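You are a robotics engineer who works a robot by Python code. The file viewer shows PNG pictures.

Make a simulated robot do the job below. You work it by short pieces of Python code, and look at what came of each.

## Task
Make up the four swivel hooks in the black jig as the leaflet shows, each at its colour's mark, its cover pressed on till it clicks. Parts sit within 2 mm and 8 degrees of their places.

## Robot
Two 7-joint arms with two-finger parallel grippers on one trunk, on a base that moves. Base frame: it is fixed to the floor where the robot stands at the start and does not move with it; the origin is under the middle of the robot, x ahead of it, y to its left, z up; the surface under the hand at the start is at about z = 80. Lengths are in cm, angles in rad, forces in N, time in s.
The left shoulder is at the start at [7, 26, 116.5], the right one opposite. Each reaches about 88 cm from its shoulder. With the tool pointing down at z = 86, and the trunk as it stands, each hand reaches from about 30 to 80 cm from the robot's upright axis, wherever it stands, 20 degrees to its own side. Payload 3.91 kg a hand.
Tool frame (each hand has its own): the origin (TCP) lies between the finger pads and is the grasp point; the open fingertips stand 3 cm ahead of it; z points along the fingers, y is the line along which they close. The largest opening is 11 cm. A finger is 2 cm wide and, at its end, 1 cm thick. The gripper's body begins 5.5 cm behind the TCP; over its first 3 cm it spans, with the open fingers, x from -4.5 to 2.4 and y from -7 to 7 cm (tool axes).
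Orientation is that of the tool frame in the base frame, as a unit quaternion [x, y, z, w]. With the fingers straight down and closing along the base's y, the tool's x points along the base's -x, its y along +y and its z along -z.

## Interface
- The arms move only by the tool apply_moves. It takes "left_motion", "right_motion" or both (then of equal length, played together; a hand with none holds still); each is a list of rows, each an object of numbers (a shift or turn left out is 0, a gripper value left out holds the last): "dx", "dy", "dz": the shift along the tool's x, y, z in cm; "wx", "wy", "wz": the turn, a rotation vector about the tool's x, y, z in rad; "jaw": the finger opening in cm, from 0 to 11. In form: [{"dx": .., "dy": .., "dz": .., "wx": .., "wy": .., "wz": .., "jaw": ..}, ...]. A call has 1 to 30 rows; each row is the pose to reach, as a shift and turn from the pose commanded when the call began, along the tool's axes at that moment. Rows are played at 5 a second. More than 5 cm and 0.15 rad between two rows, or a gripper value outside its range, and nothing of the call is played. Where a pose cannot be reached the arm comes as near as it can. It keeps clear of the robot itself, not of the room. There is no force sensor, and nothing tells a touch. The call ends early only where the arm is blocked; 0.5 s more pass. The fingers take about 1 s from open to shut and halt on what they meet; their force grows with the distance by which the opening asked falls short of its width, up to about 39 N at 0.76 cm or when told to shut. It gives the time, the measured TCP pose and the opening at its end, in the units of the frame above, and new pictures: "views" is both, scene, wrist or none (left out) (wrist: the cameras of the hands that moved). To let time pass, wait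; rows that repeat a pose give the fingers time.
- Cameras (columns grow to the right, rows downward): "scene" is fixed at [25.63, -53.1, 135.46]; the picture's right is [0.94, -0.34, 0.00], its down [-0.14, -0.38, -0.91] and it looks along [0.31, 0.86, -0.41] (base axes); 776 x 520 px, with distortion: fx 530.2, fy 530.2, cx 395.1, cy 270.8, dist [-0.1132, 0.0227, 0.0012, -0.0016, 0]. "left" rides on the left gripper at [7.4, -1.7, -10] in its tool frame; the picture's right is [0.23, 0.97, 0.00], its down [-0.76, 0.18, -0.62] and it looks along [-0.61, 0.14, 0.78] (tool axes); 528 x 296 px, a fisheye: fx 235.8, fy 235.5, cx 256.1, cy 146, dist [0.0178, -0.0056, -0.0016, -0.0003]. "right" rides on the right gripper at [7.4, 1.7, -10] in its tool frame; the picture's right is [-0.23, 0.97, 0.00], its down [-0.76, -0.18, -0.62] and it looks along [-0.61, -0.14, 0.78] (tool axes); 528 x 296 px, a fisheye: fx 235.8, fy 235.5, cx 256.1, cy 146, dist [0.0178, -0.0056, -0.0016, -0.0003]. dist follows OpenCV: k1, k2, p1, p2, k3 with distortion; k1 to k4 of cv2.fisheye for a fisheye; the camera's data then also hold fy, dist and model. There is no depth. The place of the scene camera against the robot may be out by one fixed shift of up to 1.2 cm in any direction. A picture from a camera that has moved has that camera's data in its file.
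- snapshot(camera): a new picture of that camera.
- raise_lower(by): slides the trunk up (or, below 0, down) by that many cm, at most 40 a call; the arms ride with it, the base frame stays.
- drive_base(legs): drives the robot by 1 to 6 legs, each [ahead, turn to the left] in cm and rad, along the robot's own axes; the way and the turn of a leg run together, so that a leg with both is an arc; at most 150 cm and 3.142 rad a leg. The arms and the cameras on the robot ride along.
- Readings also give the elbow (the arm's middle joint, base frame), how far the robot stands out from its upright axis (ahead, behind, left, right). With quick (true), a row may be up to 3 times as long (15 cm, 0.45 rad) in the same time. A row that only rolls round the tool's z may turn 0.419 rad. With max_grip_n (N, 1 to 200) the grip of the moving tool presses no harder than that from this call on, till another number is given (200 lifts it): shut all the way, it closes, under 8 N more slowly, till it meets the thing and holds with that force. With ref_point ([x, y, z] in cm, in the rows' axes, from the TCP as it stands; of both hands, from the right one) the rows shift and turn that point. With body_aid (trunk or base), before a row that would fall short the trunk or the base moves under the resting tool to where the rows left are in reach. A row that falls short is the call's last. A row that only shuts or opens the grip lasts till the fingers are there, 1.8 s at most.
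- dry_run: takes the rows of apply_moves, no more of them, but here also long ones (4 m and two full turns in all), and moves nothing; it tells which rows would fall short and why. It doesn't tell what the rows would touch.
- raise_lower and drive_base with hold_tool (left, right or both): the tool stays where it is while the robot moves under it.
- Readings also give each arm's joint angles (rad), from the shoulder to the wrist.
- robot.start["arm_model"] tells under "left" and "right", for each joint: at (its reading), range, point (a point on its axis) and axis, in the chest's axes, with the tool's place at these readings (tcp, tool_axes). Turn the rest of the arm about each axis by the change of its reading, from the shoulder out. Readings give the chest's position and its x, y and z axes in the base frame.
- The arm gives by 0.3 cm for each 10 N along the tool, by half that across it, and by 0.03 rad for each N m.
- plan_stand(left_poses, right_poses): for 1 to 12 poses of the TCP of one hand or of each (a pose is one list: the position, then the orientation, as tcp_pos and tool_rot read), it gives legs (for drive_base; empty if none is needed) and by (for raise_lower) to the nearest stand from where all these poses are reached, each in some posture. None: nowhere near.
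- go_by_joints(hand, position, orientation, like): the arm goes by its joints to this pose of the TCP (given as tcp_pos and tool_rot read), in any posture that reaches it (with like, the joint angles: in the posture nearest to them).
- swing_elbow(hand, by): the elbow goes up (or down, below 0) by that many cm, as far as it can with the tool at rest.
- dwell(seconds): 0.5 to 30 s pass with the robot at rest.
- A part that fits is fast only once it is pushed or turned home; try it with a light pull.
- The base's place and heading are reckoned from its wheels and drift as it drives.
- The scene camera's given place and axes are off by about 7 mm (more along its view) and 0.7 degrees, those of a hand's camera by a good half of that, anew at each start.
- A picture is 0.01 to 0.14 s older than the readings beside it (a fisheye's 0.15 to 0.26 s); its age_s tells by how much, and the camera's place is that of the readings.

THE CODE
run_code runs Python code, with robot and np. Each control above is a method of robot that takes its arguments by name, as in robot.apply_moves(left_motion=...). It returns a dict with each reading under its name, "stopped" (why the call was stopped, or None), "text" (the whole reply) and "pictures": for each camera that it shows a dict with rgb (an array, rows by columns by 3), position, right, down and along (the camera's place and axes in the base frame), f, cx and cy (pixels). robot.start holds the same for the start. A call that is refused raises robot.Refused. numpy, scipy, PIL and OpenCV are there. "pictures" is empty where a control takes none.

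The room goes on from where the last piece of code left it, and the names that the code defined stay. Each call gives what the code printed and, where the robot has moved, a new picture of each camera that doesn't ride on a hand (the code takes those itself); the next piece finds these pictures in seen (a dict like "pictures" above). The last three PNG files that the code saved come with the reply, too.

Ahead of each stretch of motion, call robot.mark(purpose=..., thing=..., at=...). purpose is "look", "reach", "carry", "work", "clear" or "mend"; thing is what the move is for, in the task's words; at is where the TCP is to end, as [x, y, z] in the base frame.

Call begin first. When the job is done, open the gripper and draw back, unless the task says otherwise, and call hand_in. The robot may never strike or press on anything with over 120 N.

Request:
begin()

```text
The code runs in /workdir/runs/start0.
clock: 0.0
left_tcp_pos: [36.51, 49.19, 110.19]
left_tool_rot: [-0.001, 1.0, 0.0, -0.001]
left_gripper_width: 11.0
left_joint angles: [-0.113, 2.234, 0.206, 2.079, -1.26, 0.592, 2.285]
left_elbow: [12.6, 55.75, 139.72]
right_tcp_pos: [31.55, 3.29, 114.92]
right_tool_rot: [-0.001, 1.0, 0.0, 0.001]
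right_gripper_width: 11.0
right_joint angles: [2.313, -0.037, -1.438, 1.974, -1.307, 0.707, -2.552]
right_elbow: [34.56, -21.83, 142.26]
trunk travel left (down, up): [-67.5, 26.5]
robot x, y, heading: [-0.3, -0.28, 0.006]
stands out: [42.7, 28.4, 63.9, 32.3]
chest position: [0.07, 0.08, 116.55]
chest axes: [[1.0, 0.0, -0.0001], [0.0, 1.0, -0.0002], [0.0001, 0.0002, 1.0]]
at 0 s; pictures: scene
```

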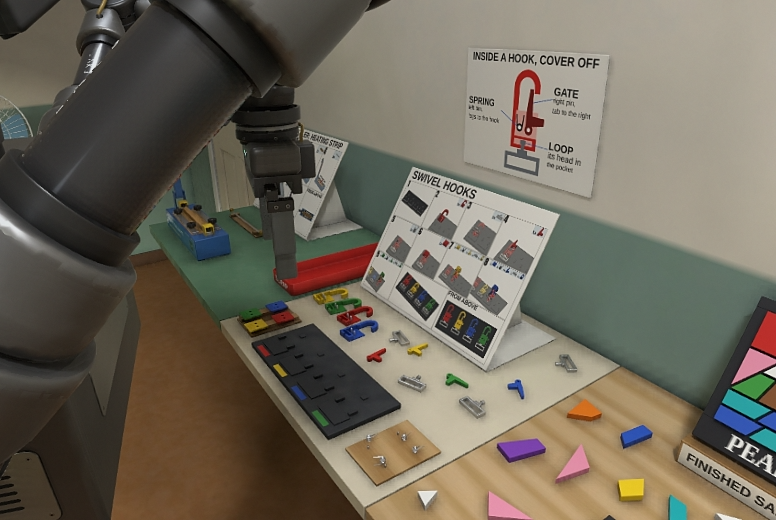

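```python
from PIL import Image
import cv2, json
print(robot.start.keys())
print(robot.start['arm_model'])
P={}
for c in ['scene','left','right']:
    r=robot.snapshot(camera=c)
    p=r['pictures'][c]; P[c]=p
    print(c,{k:v for k,v in p.items() if k!='rgb'})
    Image.fromarray(p['rgb']).save(f's0_{c}.png')
def up(rgb,box,s,name):
    x0,y0,x1,y1=box
    im=Image.fromarray(rgb[y0:y1,x0:x1]).resize(((x1-x0)*s,(y1-y0)*s),Image.LANCZOS); im.save(name)
up(P['scene']['rgb'],(350,150,570,380),5,'z1.png')
up(P['left']['rgb'],(0,0,528,296),2,'z2.png')
up(P['right']['rgb'],(0,0,528,296),2,'z3.png')
```

```text
dict_keys(['stopped', 'text', 'clock', 'left_tcp_pos', 'left_tool_rot', 'left_gripper_width', 'left_joint angles', 'left_elbow', 'right_tcp_pos', 'right_tool_rot', 'right_gripper_width', 'right_joint angles', 'right_elbow', 'trunk travel left (down, up)', 'robot x, y, heading', 'stands out', 'chest position', 'chest axes', 'pictures', 'arm_model'])
{'left': {'at': [-0.11432, 2.23332, 0.2063, 2.07851, -1.25943, 0.59167, 2.28394], 'range': [[-1.15192, 2.96706], [-0.40143, 2.56563], [-2.56563, 2.56563], [0.03491, 2.51327], [-1.46608, 1.46608], [-2.00713, 2.00713], [-3.00197, 3.00197]], 'point': [[6.99, 18.75, 0.01], [6.99, 25.99, 0.01], [7.78, 34.94, 6.95], [12.71, 55.43, 23.3], [33.7, 45.92, 19.12], [36.53, 49.2, 12.69], [36.53, 49.2, 7.19]], 'axis': [[0.0, -1.0, -0.0002], [0.9935, 0.0, -0.1139], [-0.0701, -0.7883, -0.6113], [0.1157, 0.6022, -0.7899], [-0.5429, -0.6276, -0.558], [-0.7563, 0.6542, 0.0], [-0.0002, -0.0003, 1.0]], 'slides': [False, False, False, False, False, False, False], 'tcp': [36.53, 49.2, -6.31], 'tool_axes': [[-1.0, -0.0001, -0.0002], [-0.0001, 1.0, 0.0003], [0.0002, 0.0003, -1.0]]}, 'right': {'at': [2.31326, -0.03578, -1.43885, 1.97432, -1.30673, 0.70738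, -2.55202], 'range': [[-1.15192, 2.96706], [-0.40143, 2.56563], [-2.56563, 2.56563], [0.03491, 2.51327], [-1.46608, 1.46608], [-2.00713, 2.00713], [-3.00197, 3.00197]], 'point': [[6.99, -18.81, 0.0], [6.99, -26.04, 0.0], [15.34, -25.64, 7.67], [34.49, -21.62, 25.8], [27.28, 0.51, 23.22], [31.48, 3.31, 17.33], [31.48, 3.31, 11.83]], 'axis': [[0.0, -1.0, -0.0002], [0.6762, 0.0002, -0.7367], [0.7363, 0.0357, 0.6758], [-0.6668, -0.1316, 0.7335], [0.632, 0.4218, 0.6502], [-0.5553, 0.8317, 0.0002], [0.0002, 0.0004, -1.0]], 'slides': [False, False, False, False, False, False, False], 'tcp': [31.48, 3.31, -1.67], 'tool_axes': [[-1.0, 0.0008, -0.0002], [0.0008, 1.0, 0.0004], [0.0002, 0.0004, -1.0]]}}
scene {'position': array([ 25.63, -53.1 , 135.46]), 'right': array([ 0.9408, -0.3389,  0.    ]), 'down': array([-0.1377, -0.3822, -0.9138]), 'along': array([ 0.3097,  0.8597, -0.4062]), 'f': 530.2, 'cx': 395.1, 'cy': 270.8, 'fy': 530.2, 'dist': array([-0.1132,  0.0227,  0.0012, -0.0016,  0.    ]), 'model': 'radial', 'age_s': 0.047}
left {'position': array([ 29.2 ,  47.39, 120.17]), 'right': array([-0.2281,  0.9736, -0.001 ]), 'down': array([0.7615, 0.179 , 0.623 ]), 'along': array([ 0.6068,  0.1414, -0.7822]), 'f': 235.8, 'cx': 256.1, 'cy': 146.0, 'fy': 235.5, 'dist': array([ 0.0178, -0.0056, -0.0016, -0.0003]), 'model': 'fisheye', 'age_s': 0.177}
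right {'position': array([ 24.23,   4.92, 124.84]), 'right': array([2.279e-01, 9.737e-01, 2.000e-04]), 'down': array([ 0.7611, -0.1783,  0.6237]), 'along': array([ 0.6073, -0.142 , -0.7817]), 'f': 235.8, 'cx': 256.1, 'cy': 146.0, 'fy': 235.5, 'dist': array([ 0.0178, -0.0056, -0.0016, -0.0003]), 'model': 'fisheye', 'age_s': 0.181}
at 0 s; pictures: z1.png, z2.png, z3.png
```

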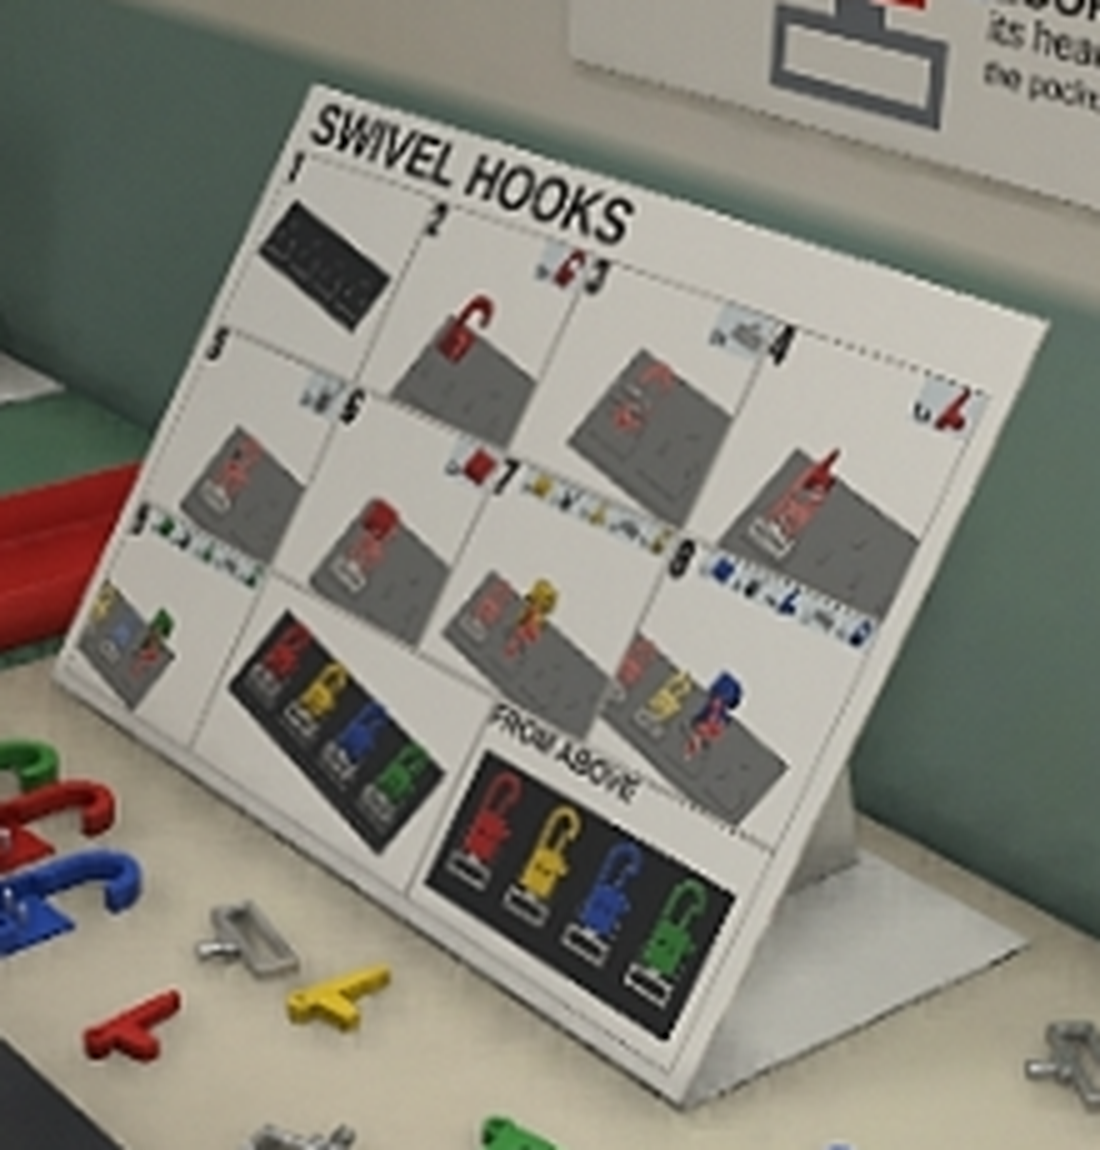

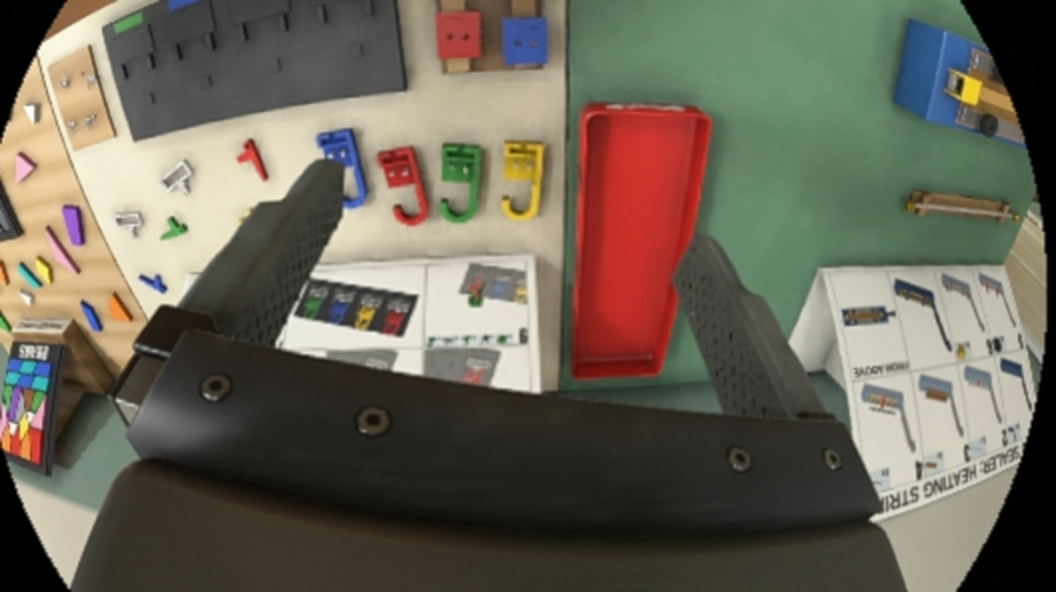

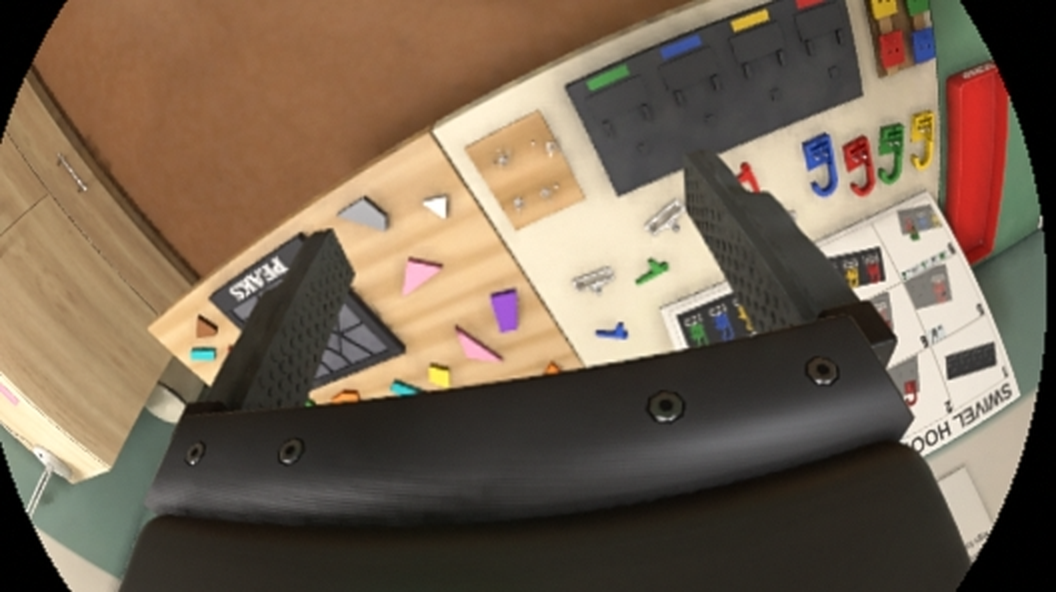

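```python
up(P['scene']['rgb'],(455,35,620,205),6,'z1.png')
up(P['scene']['rgb'],(230,270,450,500),5,'z2.png')
up(P['scene']['rgb'],(350,310,600,440),5,'z3.png')
```

```text
at 0 s; pictures: z1.png, z2.png, z3.png
```

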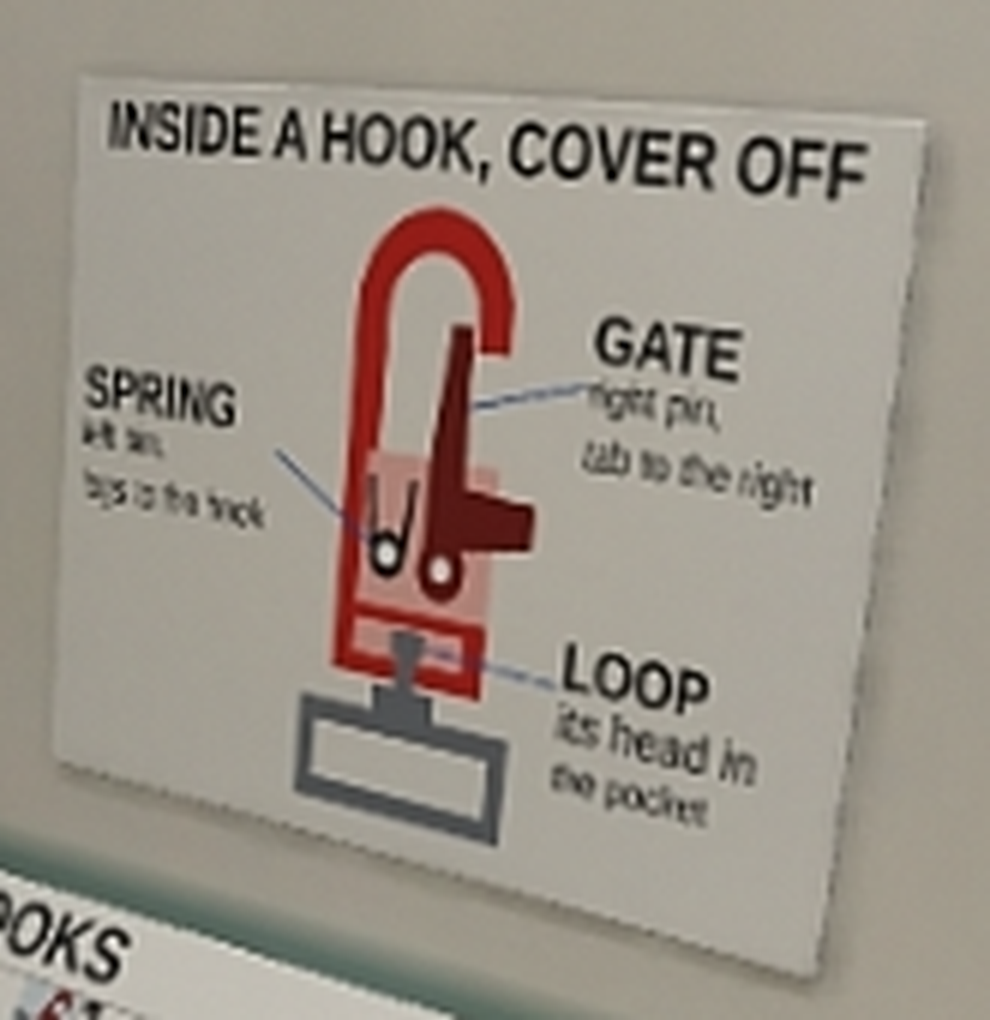

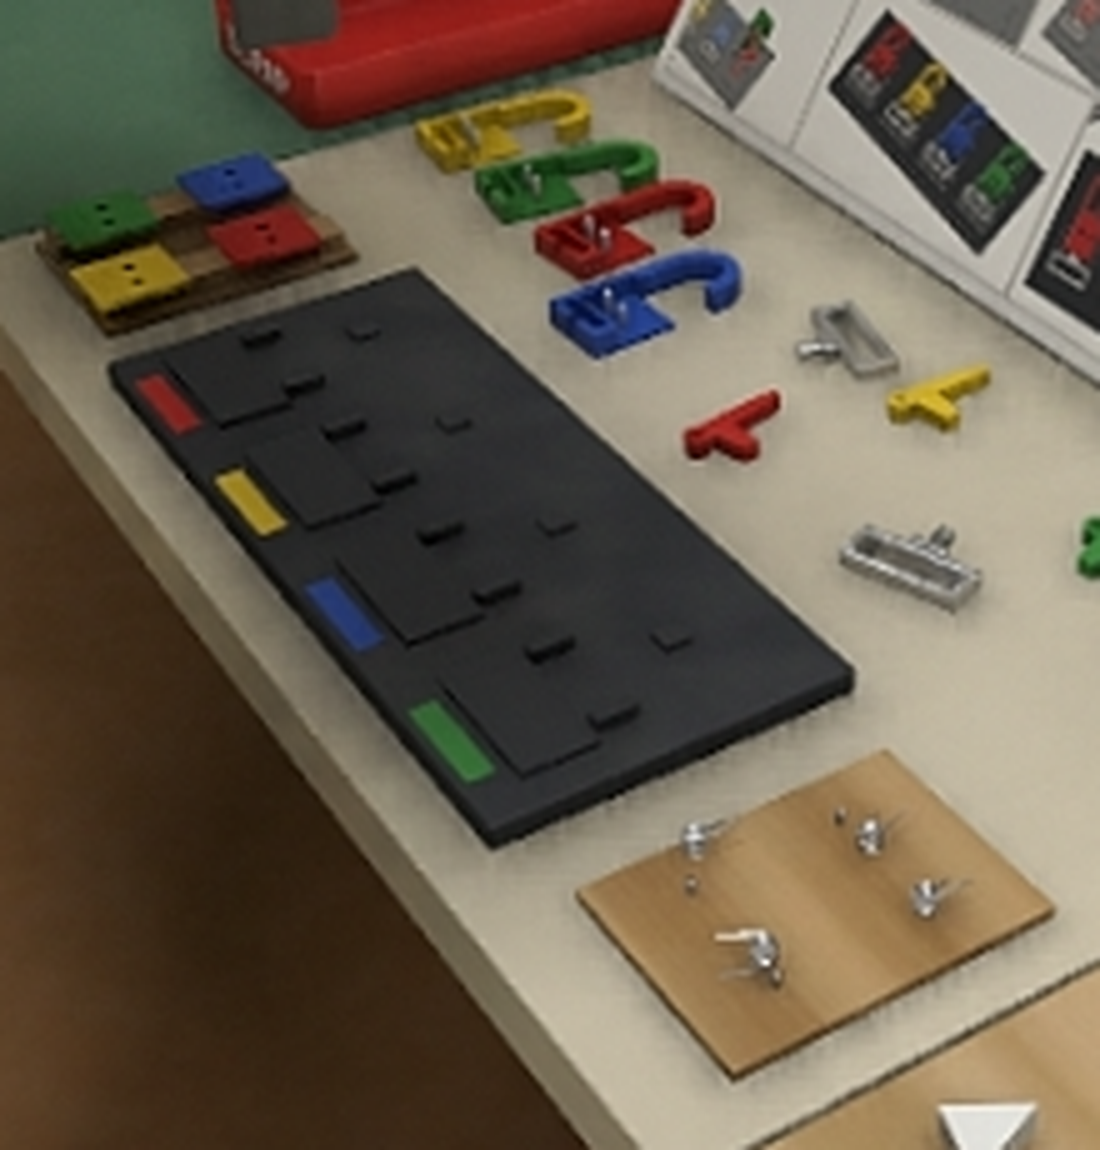

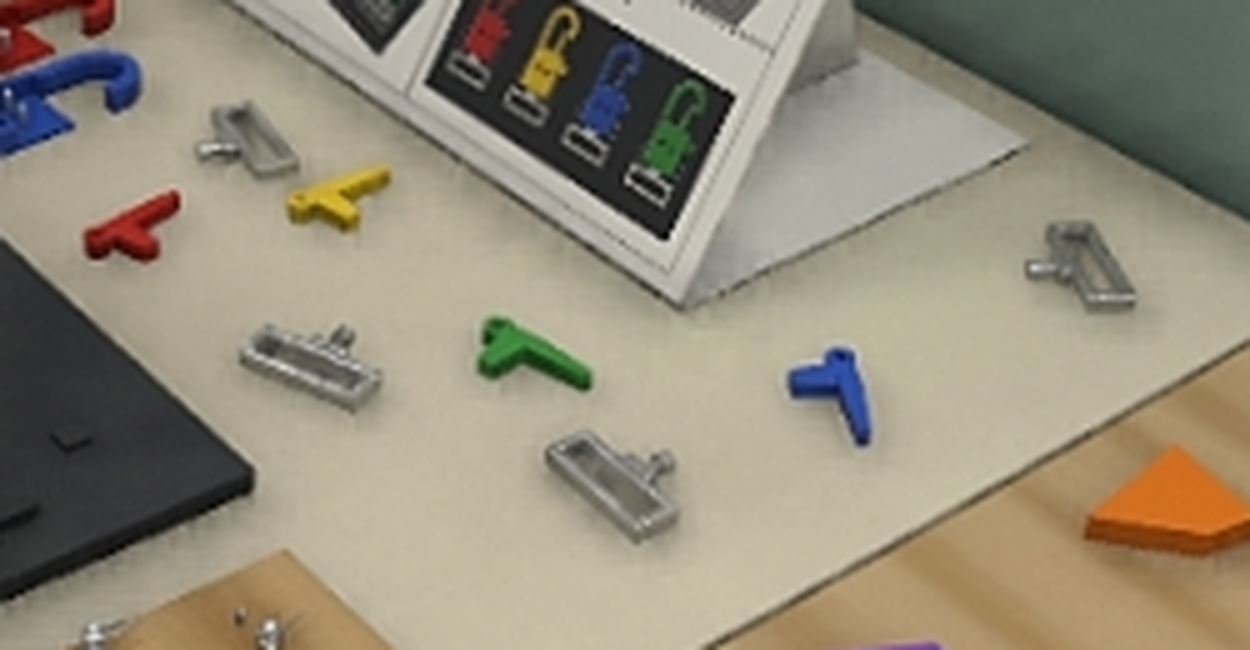

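```python
from scipy.spatial.transform import Rotation as Rot
def camR(p): return np.array([p['right'],p['down'],p['along']],float)
def proj(p,X):
    X=np.asarray(X,float); sh=X.shape[:-1]; X=X.reshape(-1,3)
    Rm=camR(p); c=(X-np.asarray(p['position']))@Rm.T
    d=p['dist']
    if p['model']=='fisheye':
        r=np.hypot(c[:,0],c[:,1]); th=np.arctan2(r,c[:,2])
        td=th*(1+d[0]*th**2+d[1]*th**4+d[2]*th**6+d[3]*th**8)
        s=td/np.maximum(r,1e-9)
        u=p['f']*c[:,0]*s+p['cx']; v=p['fy']*c[:,1]*s+p['cy']
    else:
        x=c[:,0]/c[:,2]; y=c[:,1]/c[:,2]; r2=x*x+y*y
        k=1+d[0]*r2+d[1]*r2*r2+d[4]*r2**3
        xd=x*k+2*d[2]*x*y+d[3]*(r2+2*x*x); yd=y*k+d[2]*(r2+2*y*y)+2*d[3]*x*y
        u=p['f']*xd+p['cx']; v=p['fy']*yd+p['cy']
    return np.stack([u,v],-1).reshape(sh+(2,))
def ray(p,uv):
    uv=np.asarray(uv,float).reshape(-1,2)
    K=np.array([[p['f'],0,p['cx']],[0,p['fy'],p['cy']],[0,0,1.]])
    d=np.asarray(p['dist'],float)
    if p['model']=='fisheye':
        x=(uv[:,0]-p['cx'])/p['f']; y=(uv[:,1]-p['cy'])/p['fy']; td=np.hypot(x,y); th=td.copy()
        for _ in range(20):
            th=td/(1+d[0]*th**2+d[1]*th**4+d[2]*th**6+d[3]*th**8)
        s=np.sin(th)/np.maximum(td,1e-9)
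        c=np.stack([x*s,y*s,np.cos(th)],-1)
    else:
        n=cv2.undistortPoints(uv.reshape(-1,1,2),K,d).reshape(-1,2)
        c=np.c_[n,np.ones(len(n))]
    w=c@np.linalg.inv(camR(p)).T
    return w/np.linalg.norm(w,axis=1,keepdims=True)
def bp(p,uv,z):
    r=ray(p,uv); o=np.asarray(p['position'],float)
    t=(z-o[2])/r[:,2]; X=o+r*t[:,None]
    return X[0] if len(X)==1 else X
def tri(obs):
    A=np.zeros((3,3)); b=np.zeros(3)
    for p,uv in obs:
        r=ray(p,uv)[0]; M=np.eye(3)-np.outer(r,r); A+=M; b+=M@np.asarray(p['position'])
    X=np.linalg.solve(A,b)
    return X,[np.round(proj(p,X)-np.array(uv),2) for p,uv in obs]
from PIL import ImageDraw
def top(p,xr,yr,z,s,name=None,grid=1,interp=cv2.INTER_CUBIC,gain=1.0,gamma=1.0):
    # up = +x, left = +y
    H=int(round((xr[1]-xr[0])*s)); W=int(round((yr[1]-yr[0])*s))
    xs=xr[1]-(np.arange(H)+.5)/s; ys=yr[1]-(np.arange(W)+.5)/s
    X=np.stack(np.broadcast_arrays(xs[:,None],ys[None,:],z),-1)
    uv=proj(p,X).astype(np.float32)
    im=cv2.remap(p['rgb'],uv[...,0],uv[...,1],interp)
    if gain!=1 or gamma!=1: im=np.clip(255*(im/255.*gain)**gamma,0,255).astype(np.uint8)
    I=Image.fromarray(im)
    if grid:
        D=ImageDraw.Draw(I,'RGBA')
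        for x in np.arange(np.ceil(xr[0]/grid)*grid,xr[1],grid):
            v=(xr[1]-x)*s; D.line([0,v,W,v],fill=(0,255,255,60)); D.text((2,v-10),f'{x:g}',fill=(255,0,255))
        for y in np.arange(np.ceil(yr[0]/grid)*grid,yr[1],grid):
            u=(yr[1]-y)*s; D.line([u,0,u,H],fill=(0,255,255,60)); D.text((u+2,2),f'{y:g}',fill=(255,0,255))
    if name: I.save(name)
    return I
top(P['scene'],(25,75),(-10,55),80,16,'z1.png',5)
top(P['left'],(25,75),(-10,55),80,16,'z2.png',5)
top(P['right'],(25,75),(-10,55),80,16,'z3.png',5)
```

```text
at 0 s; pictures: z1.png, z2.png, z3.png
```

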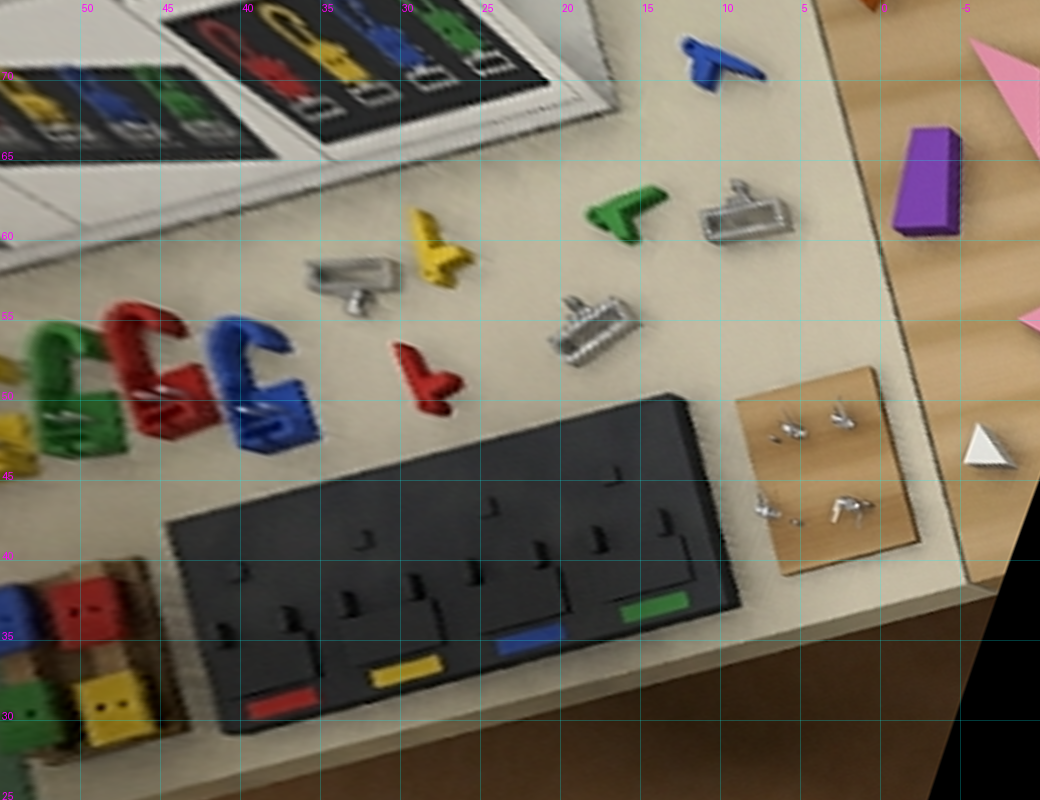

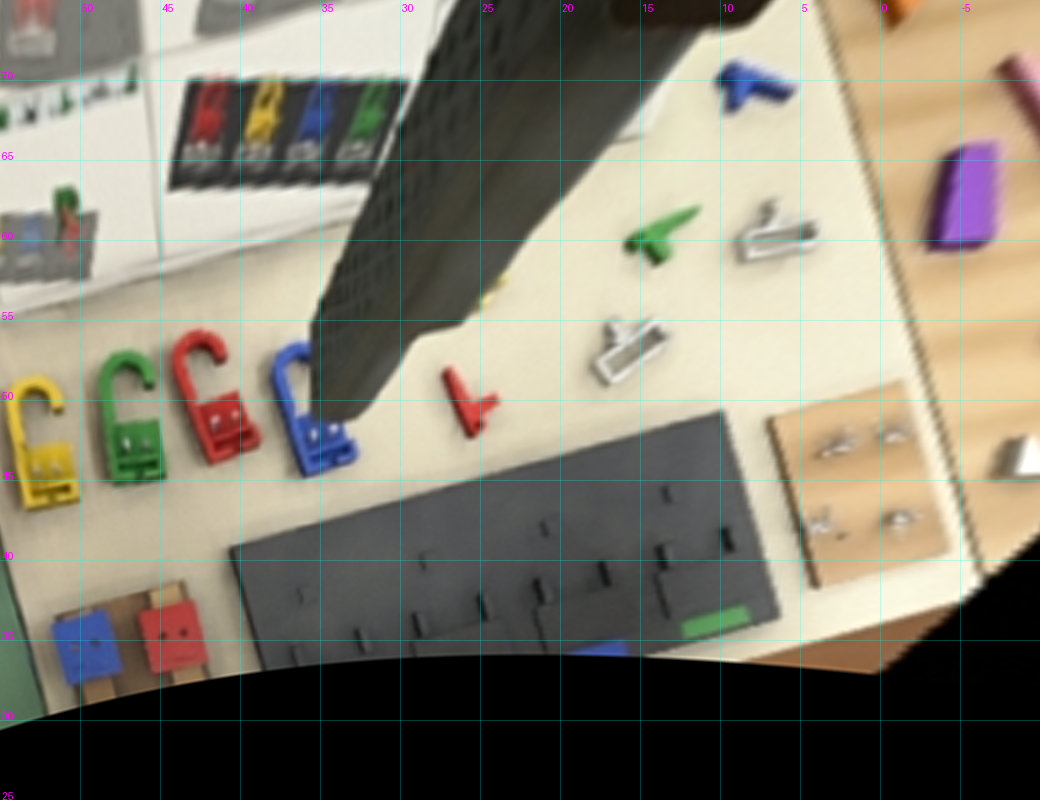

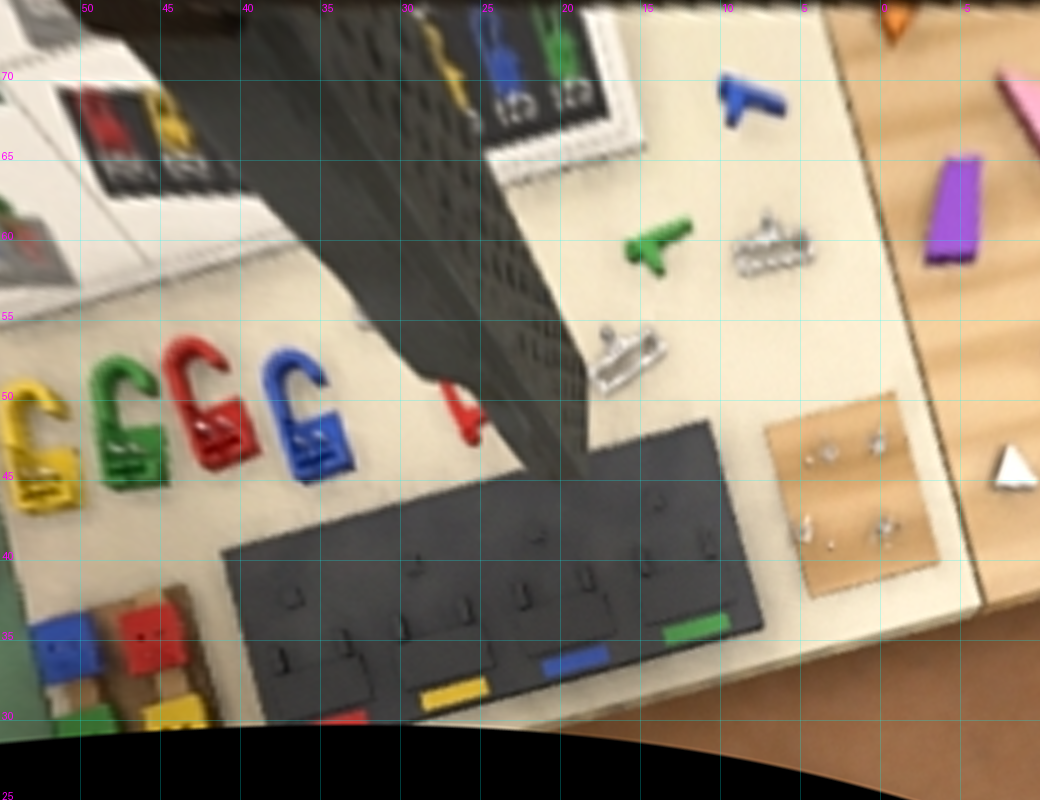

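```python
def snap(c,n=1):
    ps=[robot.snapshot(camera=c)['pictures'][c] for _ in range(n)]
    p=dict(ps[-1]); 
    if n>1:
        p['f32']=np.mean([q['rgb'].astype(np.float32) for q in ps],0)
        p['rgb']=np.round(p['f32']).astype(np.uint8)
        p['sd']=np.std([q['rgb'].astype(np.float32) for q in ps],0).mean()
    return p
for c in ['scene','left','right']:
    P[c]=snap(c,6); print(c,P[c]['sd'],P[c]['position'])
r=robot.snapshot(camera='left'); print(r.keys()); print(r['text'])
src=np.float32([[412.6,167],[560,213.5],[486.5,371],[360.5,286]])
dst=np.float32([[0,0],[1400,0],[1400,1000],[0,1000]])
H=cv2.getPerspectiveTransform(src,dst)
Image.fromarray(cv2.warpPerspective(P['scene']['rgb'],H,(1400,1000),flags=cv2.INTER_CUBIC)).save('z1.png')
top(P['scene'],(45,95),(-5,45),80,20,'z2.png',5)
print(bp(P['scene'],[566,363],80.3))
```

```text
scene 0.66281915 [ 25.63 -53.1  135.46]
left 3.0554495 [ 29.2   47.39 120.17]
right 4.432756 [ 24.23   4.92 124.84]
dict_keys(['stopped', 'text', 'taken', 'pictures'])
taken
[83.33622899 13.10037564 80.3       ]
at 0 s; pictures: z1.png, z2.png
```

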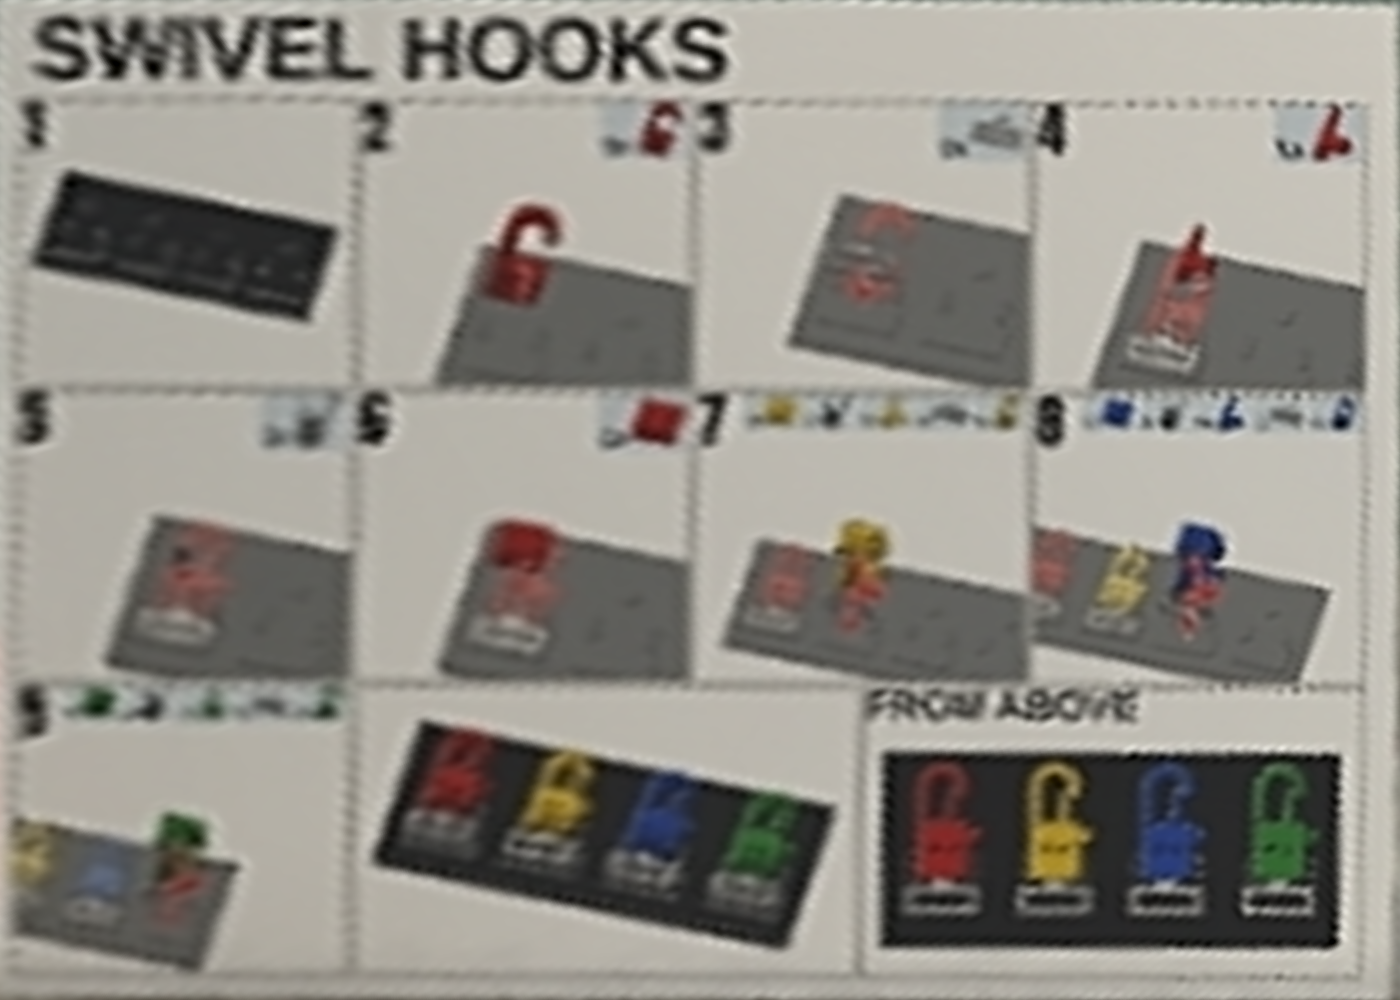

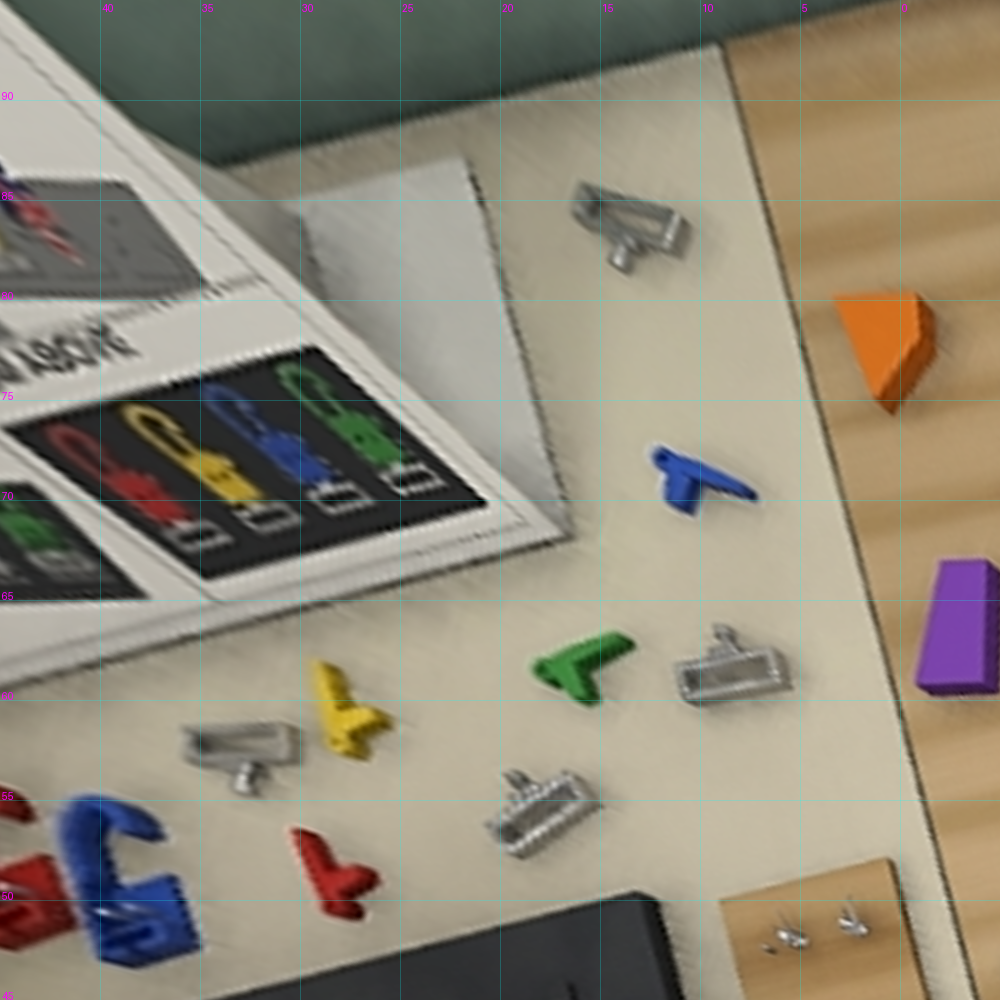

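```python
from scipy.spatial.transform import Slerp
R0=np.diag([-1.,1.,-1.])
def Rz(deg): return Rot.from_euler('z',deg,degrees=True).as_matrix()
def Rh(psi,pitch=0,roll=0):
    return Rz(psi)@Rot.from_euler('y',pitch,degrees=True).as_matrix()@Rot.from_euler('x',roll,degrees=True).as_matrix()@R0
def heading(Rm): return np.degrees(np.arctan2(-Rm[1,0],-Rm[0,0]))
LAST=robot.start
def meas(h,r=None):
    r=r or LAST
    return np.array(r[h+'_tcp_pos'],float),Rot.from_quat(r[h+'_tool_rot']).as_matrix()
CMD={h:meas(h) for h in ['left','right']}
JAW={'left':11.,'right':11.}
print(robot.start['left_tcp_pos'],robot.start['left_tool_rot'])
def rows_from(h,poses,base=None):
    p0,Rm0=base or CMD[h]; rows=[]
    for p,Rm,j in poses:
        d=Rm0.T@(p-p0); w=Rot.from_matrix(Rm0.T@Rm).as_rotvec()
        row=dict(dx=float(d[0]),dy=float(d[1]),dz=float(d[2]),wx=float(w[0]),wy=float(w[1]),wz=float(w[2]))
        if j is not None: row['jaw']=float(j)
        rows.append(row)
    return rows
def dry(h,pts):
    poses=[(np.array(p,float),Rh(a) if np.isscalar(a) else a,None) for p,a in pts]
    r=robot.dry_run(**{h+'_motion':rows_from(h,poses)}); return r['text']
print(dry('left',[((45,41,95),24),((49,42,83.3),24),((49,42,88),24),((35,35.5,88),15),((35,35.5,84),15)]))
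print(dry('left',[((45,41,95),24),((56,30,84),0),((56,30,84),-90),((56,30,84),-180)]))
print(dry('left',[((45,41,95),24),((56,30,84),0),((56,30,84),90),((56,30,84),180)]))
print(dry('left',[((45,41,95),24),((41,13,84),15),((42,0,84),15),((69,8,84),-90),((81,11,84),-90)]))
print(dry('right',[((42,0,84),15),((41,13,84),15),((35,35,84),15)]))
print(dry('right',[((42,0,84),15),((69,8,84),-90),((81,11,84),-90)]))
```

```text
[36.51, 49.19, 110.19] [-0.001, 1.0, 0.0, -0.001]
left hand would fall short: row 4, 5 (row 4: joint 1, 7 at its end (1 is at the shoulder); short by 6.0 cm and 0.052 rad; another posture of the arm reaches the last pose; with body_aid the robot looks for a place from which the rows are in reach)
left hand would fall short: row 2, 3, 4 (row 2: joint 1, 2 at its end (1 is at the shoulder); short by 5.1 cm and 0.105 rad; another posture of the arm reaches the last pose; with body_aid the robot looks for a place from which the rows are in reach)
left hand would fall short: row 2, 3, 4 (row 2: joint 1, 2 at its end (1 is at the shoulder); short by 5.1 cm and 0.105 rad; another posture of the arm reaches the last pose; with body_aid the robot looks for a place from which the rows are in reach)
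left hand would fall short: row 2, 3, 4, 5 (row 2: joint 1, 7 at its end (1 is at the shoulder); short by 28.0 cm and 0.14 rad; no clear posture reaches the last pose from here; it does with the base 20.0 cm ahead and 0.0 to the left; with body_aid the robot looks for a place from which the rows are in reach)
right hand would fall short: row 2, 3 (row 2: joint 2, 7 at its end (1 is at the shoulder); short by 1.2 cm and 0.0 rad; no clear posture reaches the last pose from here; with body_aid the robot looks for a place from which the rows are in reach)
right hand would fall short: row 2, 3 (row 2: joint 2 at its end (1 is at the shoulder); short by 8.4 cm and 0.541 rad; no clear posture reaches the last pose from here; it does with the base 30.0 cm ahead and 0.0 to the left; with body_aid the robot looks for a place from which the rows are in reach)
at 0 s; pictures: scene
```

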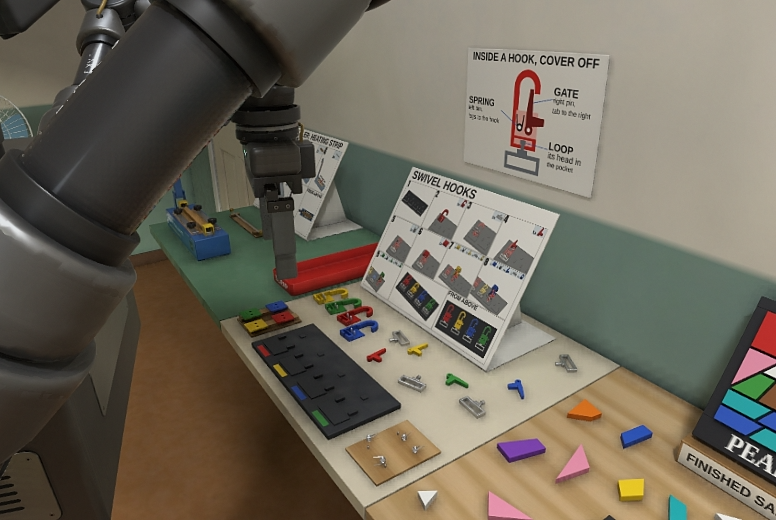

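```python
from scipy.optimize import least_squares
AM=robot.start['arm_model']
def _rot(a,t):
    K=np.array([[0,-a[2],a[1]],[a[2],0,-a[0]],[-a[1],a[0],0]]); return np.eye(3)+np.sin(t)*K+(1-np.cos(t))*K@K
for h in AM:
    m=AM[h]; m['A']=np.array(m['axis']); m['A']/=np.linalg.norm(m['A'],axis=1,keepdims=True); m['P']=np.array(m['point']); m['lo'],m['hi']=np.array(m['range']).T
def fk(h,q,full=False):
    m=AM[h]; Rm=np.eye(3); t=np.zeros(3); pts=[]; axs=[]
    for i in range(7):
        pts.append(Rm@m['P'][i]+t); axs.append(Rm@m['A'][i])
        Ri=_rot(m['A'][i],q[i]-m['at'][i]); ti=m['P'][i]-Ri@m['P'][i]
        t=Rm@ti+t; Rm=Rm@Ri
    p=Rm@np.array(m['tcp'])+t; Rt=Rm@np.array(m['tool_axes']).T
    return (p,Rt,np.array(pts),np.array(axs)) if full else (p,Rt)
def jac(h,q):
    p,Rt,pts,axs=fk(h,q,True)
    return p,Rt,np.vstack([np.cross(axs,p-pts).T,axs.T*20]),pts
def ik(h,p,Rm,q0,chest,it=60,center=0.0):
    m=AM[h]; q=np.array(q0,float); pt=np.array(p)-chest
    mid=(m['lo']+m['hi'])/2; hw=(m['hi']-m['lo'])/2
    for k in range(it):
        pp,Rt,J,pts=jac(h,q)
        e=np.r_[pt-pp,20*Rot.from_matrix(Rm@Rt.T).as_rotvec()]
        Jp=J.T@np.linalg.inv(J@J.T+0.5*np.eye(6))
        dq=Jp@e
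        if center and k<it-8:
            g=-((q-mid)/hw)**7/hw
            dq+=center*(np.eye(7)-np.linalg.pinv(J)@J)@g
        n=np.abs(dq).max()
        if n>0.3: dq*=0.3/n
        q=np.clip(q+dq,m['lo'],m['hi'])
        if not center and np.linalg.norm(e)<1e-3: break
    pp,Rt,J,pts=jac(h,q)
    e=np.r_[pt-pp,20*Rot.from_matrix(Rm@Rt.T).as_rotvec()]
    return q,np.linalg.norm(e),np.minimum(q-m['lo'],m['hi']-q).min(),pts[3]+chest
rng=np.random.default_rng(0)
def sols(h,p,psi,cz,n=25):
    m=AM[h]; out=[]
    for i in range(n):
        q,e,mg,el=ik(h,p,Rh(psi),rng.uniform(m['lo'],m['hi']),np.array([0,0,cz]),it=70,center=0.3)
        if e<0.05 and not any(np.abs(q-o[0]).max()<0.4 for o in out): out.append((q,mg,el))
    return out
np.set_printoptions(precision=2,suppress=True,linewidth=200)
for cz in [116.5,130]:
  for h,p in [('left',(35,35.5,84)),('left',(41,13,84)),('left',(42,0,84)),('left',(47,52,84)),('right',(35,35.5,84)),('right',(41,13,84)),('right',(42,0,84))]:
    print(cz,h,p)
    for q,mg,el in sols(h,p,15,cz): print('    ',q,round(mg,2),el)
```

```text
116.5 left (35, 35.5, 84)
116.5 left (41, 13, 84)
     [ 1.77  0.26 -2.11  2.12 -1.06 -0.08 -2.66] 0.34 [ 43.83  33.06 122.39]
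116.5 left (42, 0, 84)
     [ 1.75 -0.07 -2.04  1.84 -1.06  0.06 -2.57] 0.33 [ 44.17  20.52 121.97]
116.5 left (47, 52, 84)
     [-1.03  2.24  0.32  1.69 -0.73  0.24  2.52] 0.12 [ 29.35  54.98 126.57]
     [ 1.67  0.03  1.95  1.63  1.18  0.08 -2.97] 0.03 [ 44.63  30.19 119.24]
     [ 1.73  1.12 -2.05  1.62 -1.24  0.05  2.32] 0.23 [ 25.82  58.92 118.15]
116.5 right (35, 35.5, 84)
116.5 right (41, 13, 84)
116.5 right (42, 0, 84)
130 left (35, 35.5, 84)
     [ 1.44 -0.3   2.26  2.08  0.97 -0.44 -3.  ] 0.01 [ 43.31  17.22 123.25]
     [ 1.14  0.99 -1.79  2.07 -1.15 -0.47  2.83] 0.17 [ 27.82  56.05 119.81]
130 left (41, 13, 84)
     [ 1.44  0.24 -2.16  1.86 -1.   -0.29 -2.88] 0.12 [ 43.81  32.5  123.4 ]
130 left (42, 0, 84)
     [ 0.24 -0.16 -0.64  1.66  0.04 -1.94  0.88] 0.06 [18.15 18.13 94.58]
     [ 0.32 -0.09 -0.84  1.64  0.48 -1.96  0.65] 0.05 [20.63 20.22 95.04]
     [ 1.43 -0.1  -2.13  1.58 -1.02 -0.14 -2.78] 0.22 [ 43.8   19.75 123.06]
130 left (47, 52, 84)
     [ 0.32  0.31  0.28  1.46  0.6  -1.91 -0.69] 0.09 [20.91 38.32 96.9 ]
     [ 1.11  1.05 -1.55  1.36 -1.15 -0.14  2.11] 0.31 [ 26.44  57.18 120.48]
     [ 0.38  0.17  0.7   1.48 -0.39 -1.9  -0.08] 0.11 [22.86 34.19 96.5 ]
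     [ 1.32  0.05  1.92  1.35  1.19 -0.17 -2.72] 0.28 [ 43.23  30.8  119.72]
130 right (35, 35.5, 84)
130 right (41, 13, 84)
     [ 0.34 -0.39 -0.71  1.31 -0.22 -1.82  0.74] 0.01 [20.56 -9.83 98.46]
     [ 0.4  -0.36 -0.96  1.28  0.52 -1.83  0.23] 0.04 [ 21.95 -10.26  98.87]
     [ 1.2  -0.38 -1.81  1.05 -1.32 -0.26  2.75] 0.02 [ 38.46  -9.32 116.9 ]
130 right (42, 0, 84)
     [ 0.23 -0.18 -0.61  1.66 -0.03 -1.94  0.39] 0.06 [ 17.83 -17.69  94.58]
     [ 1.3  -0.03 -1.91  1.54 -1.23 -0.26  2.88] 0.12 [ 43.03 -21.86 118.8 ]
at 0 s; pictures: none, as the robot has not moved
```

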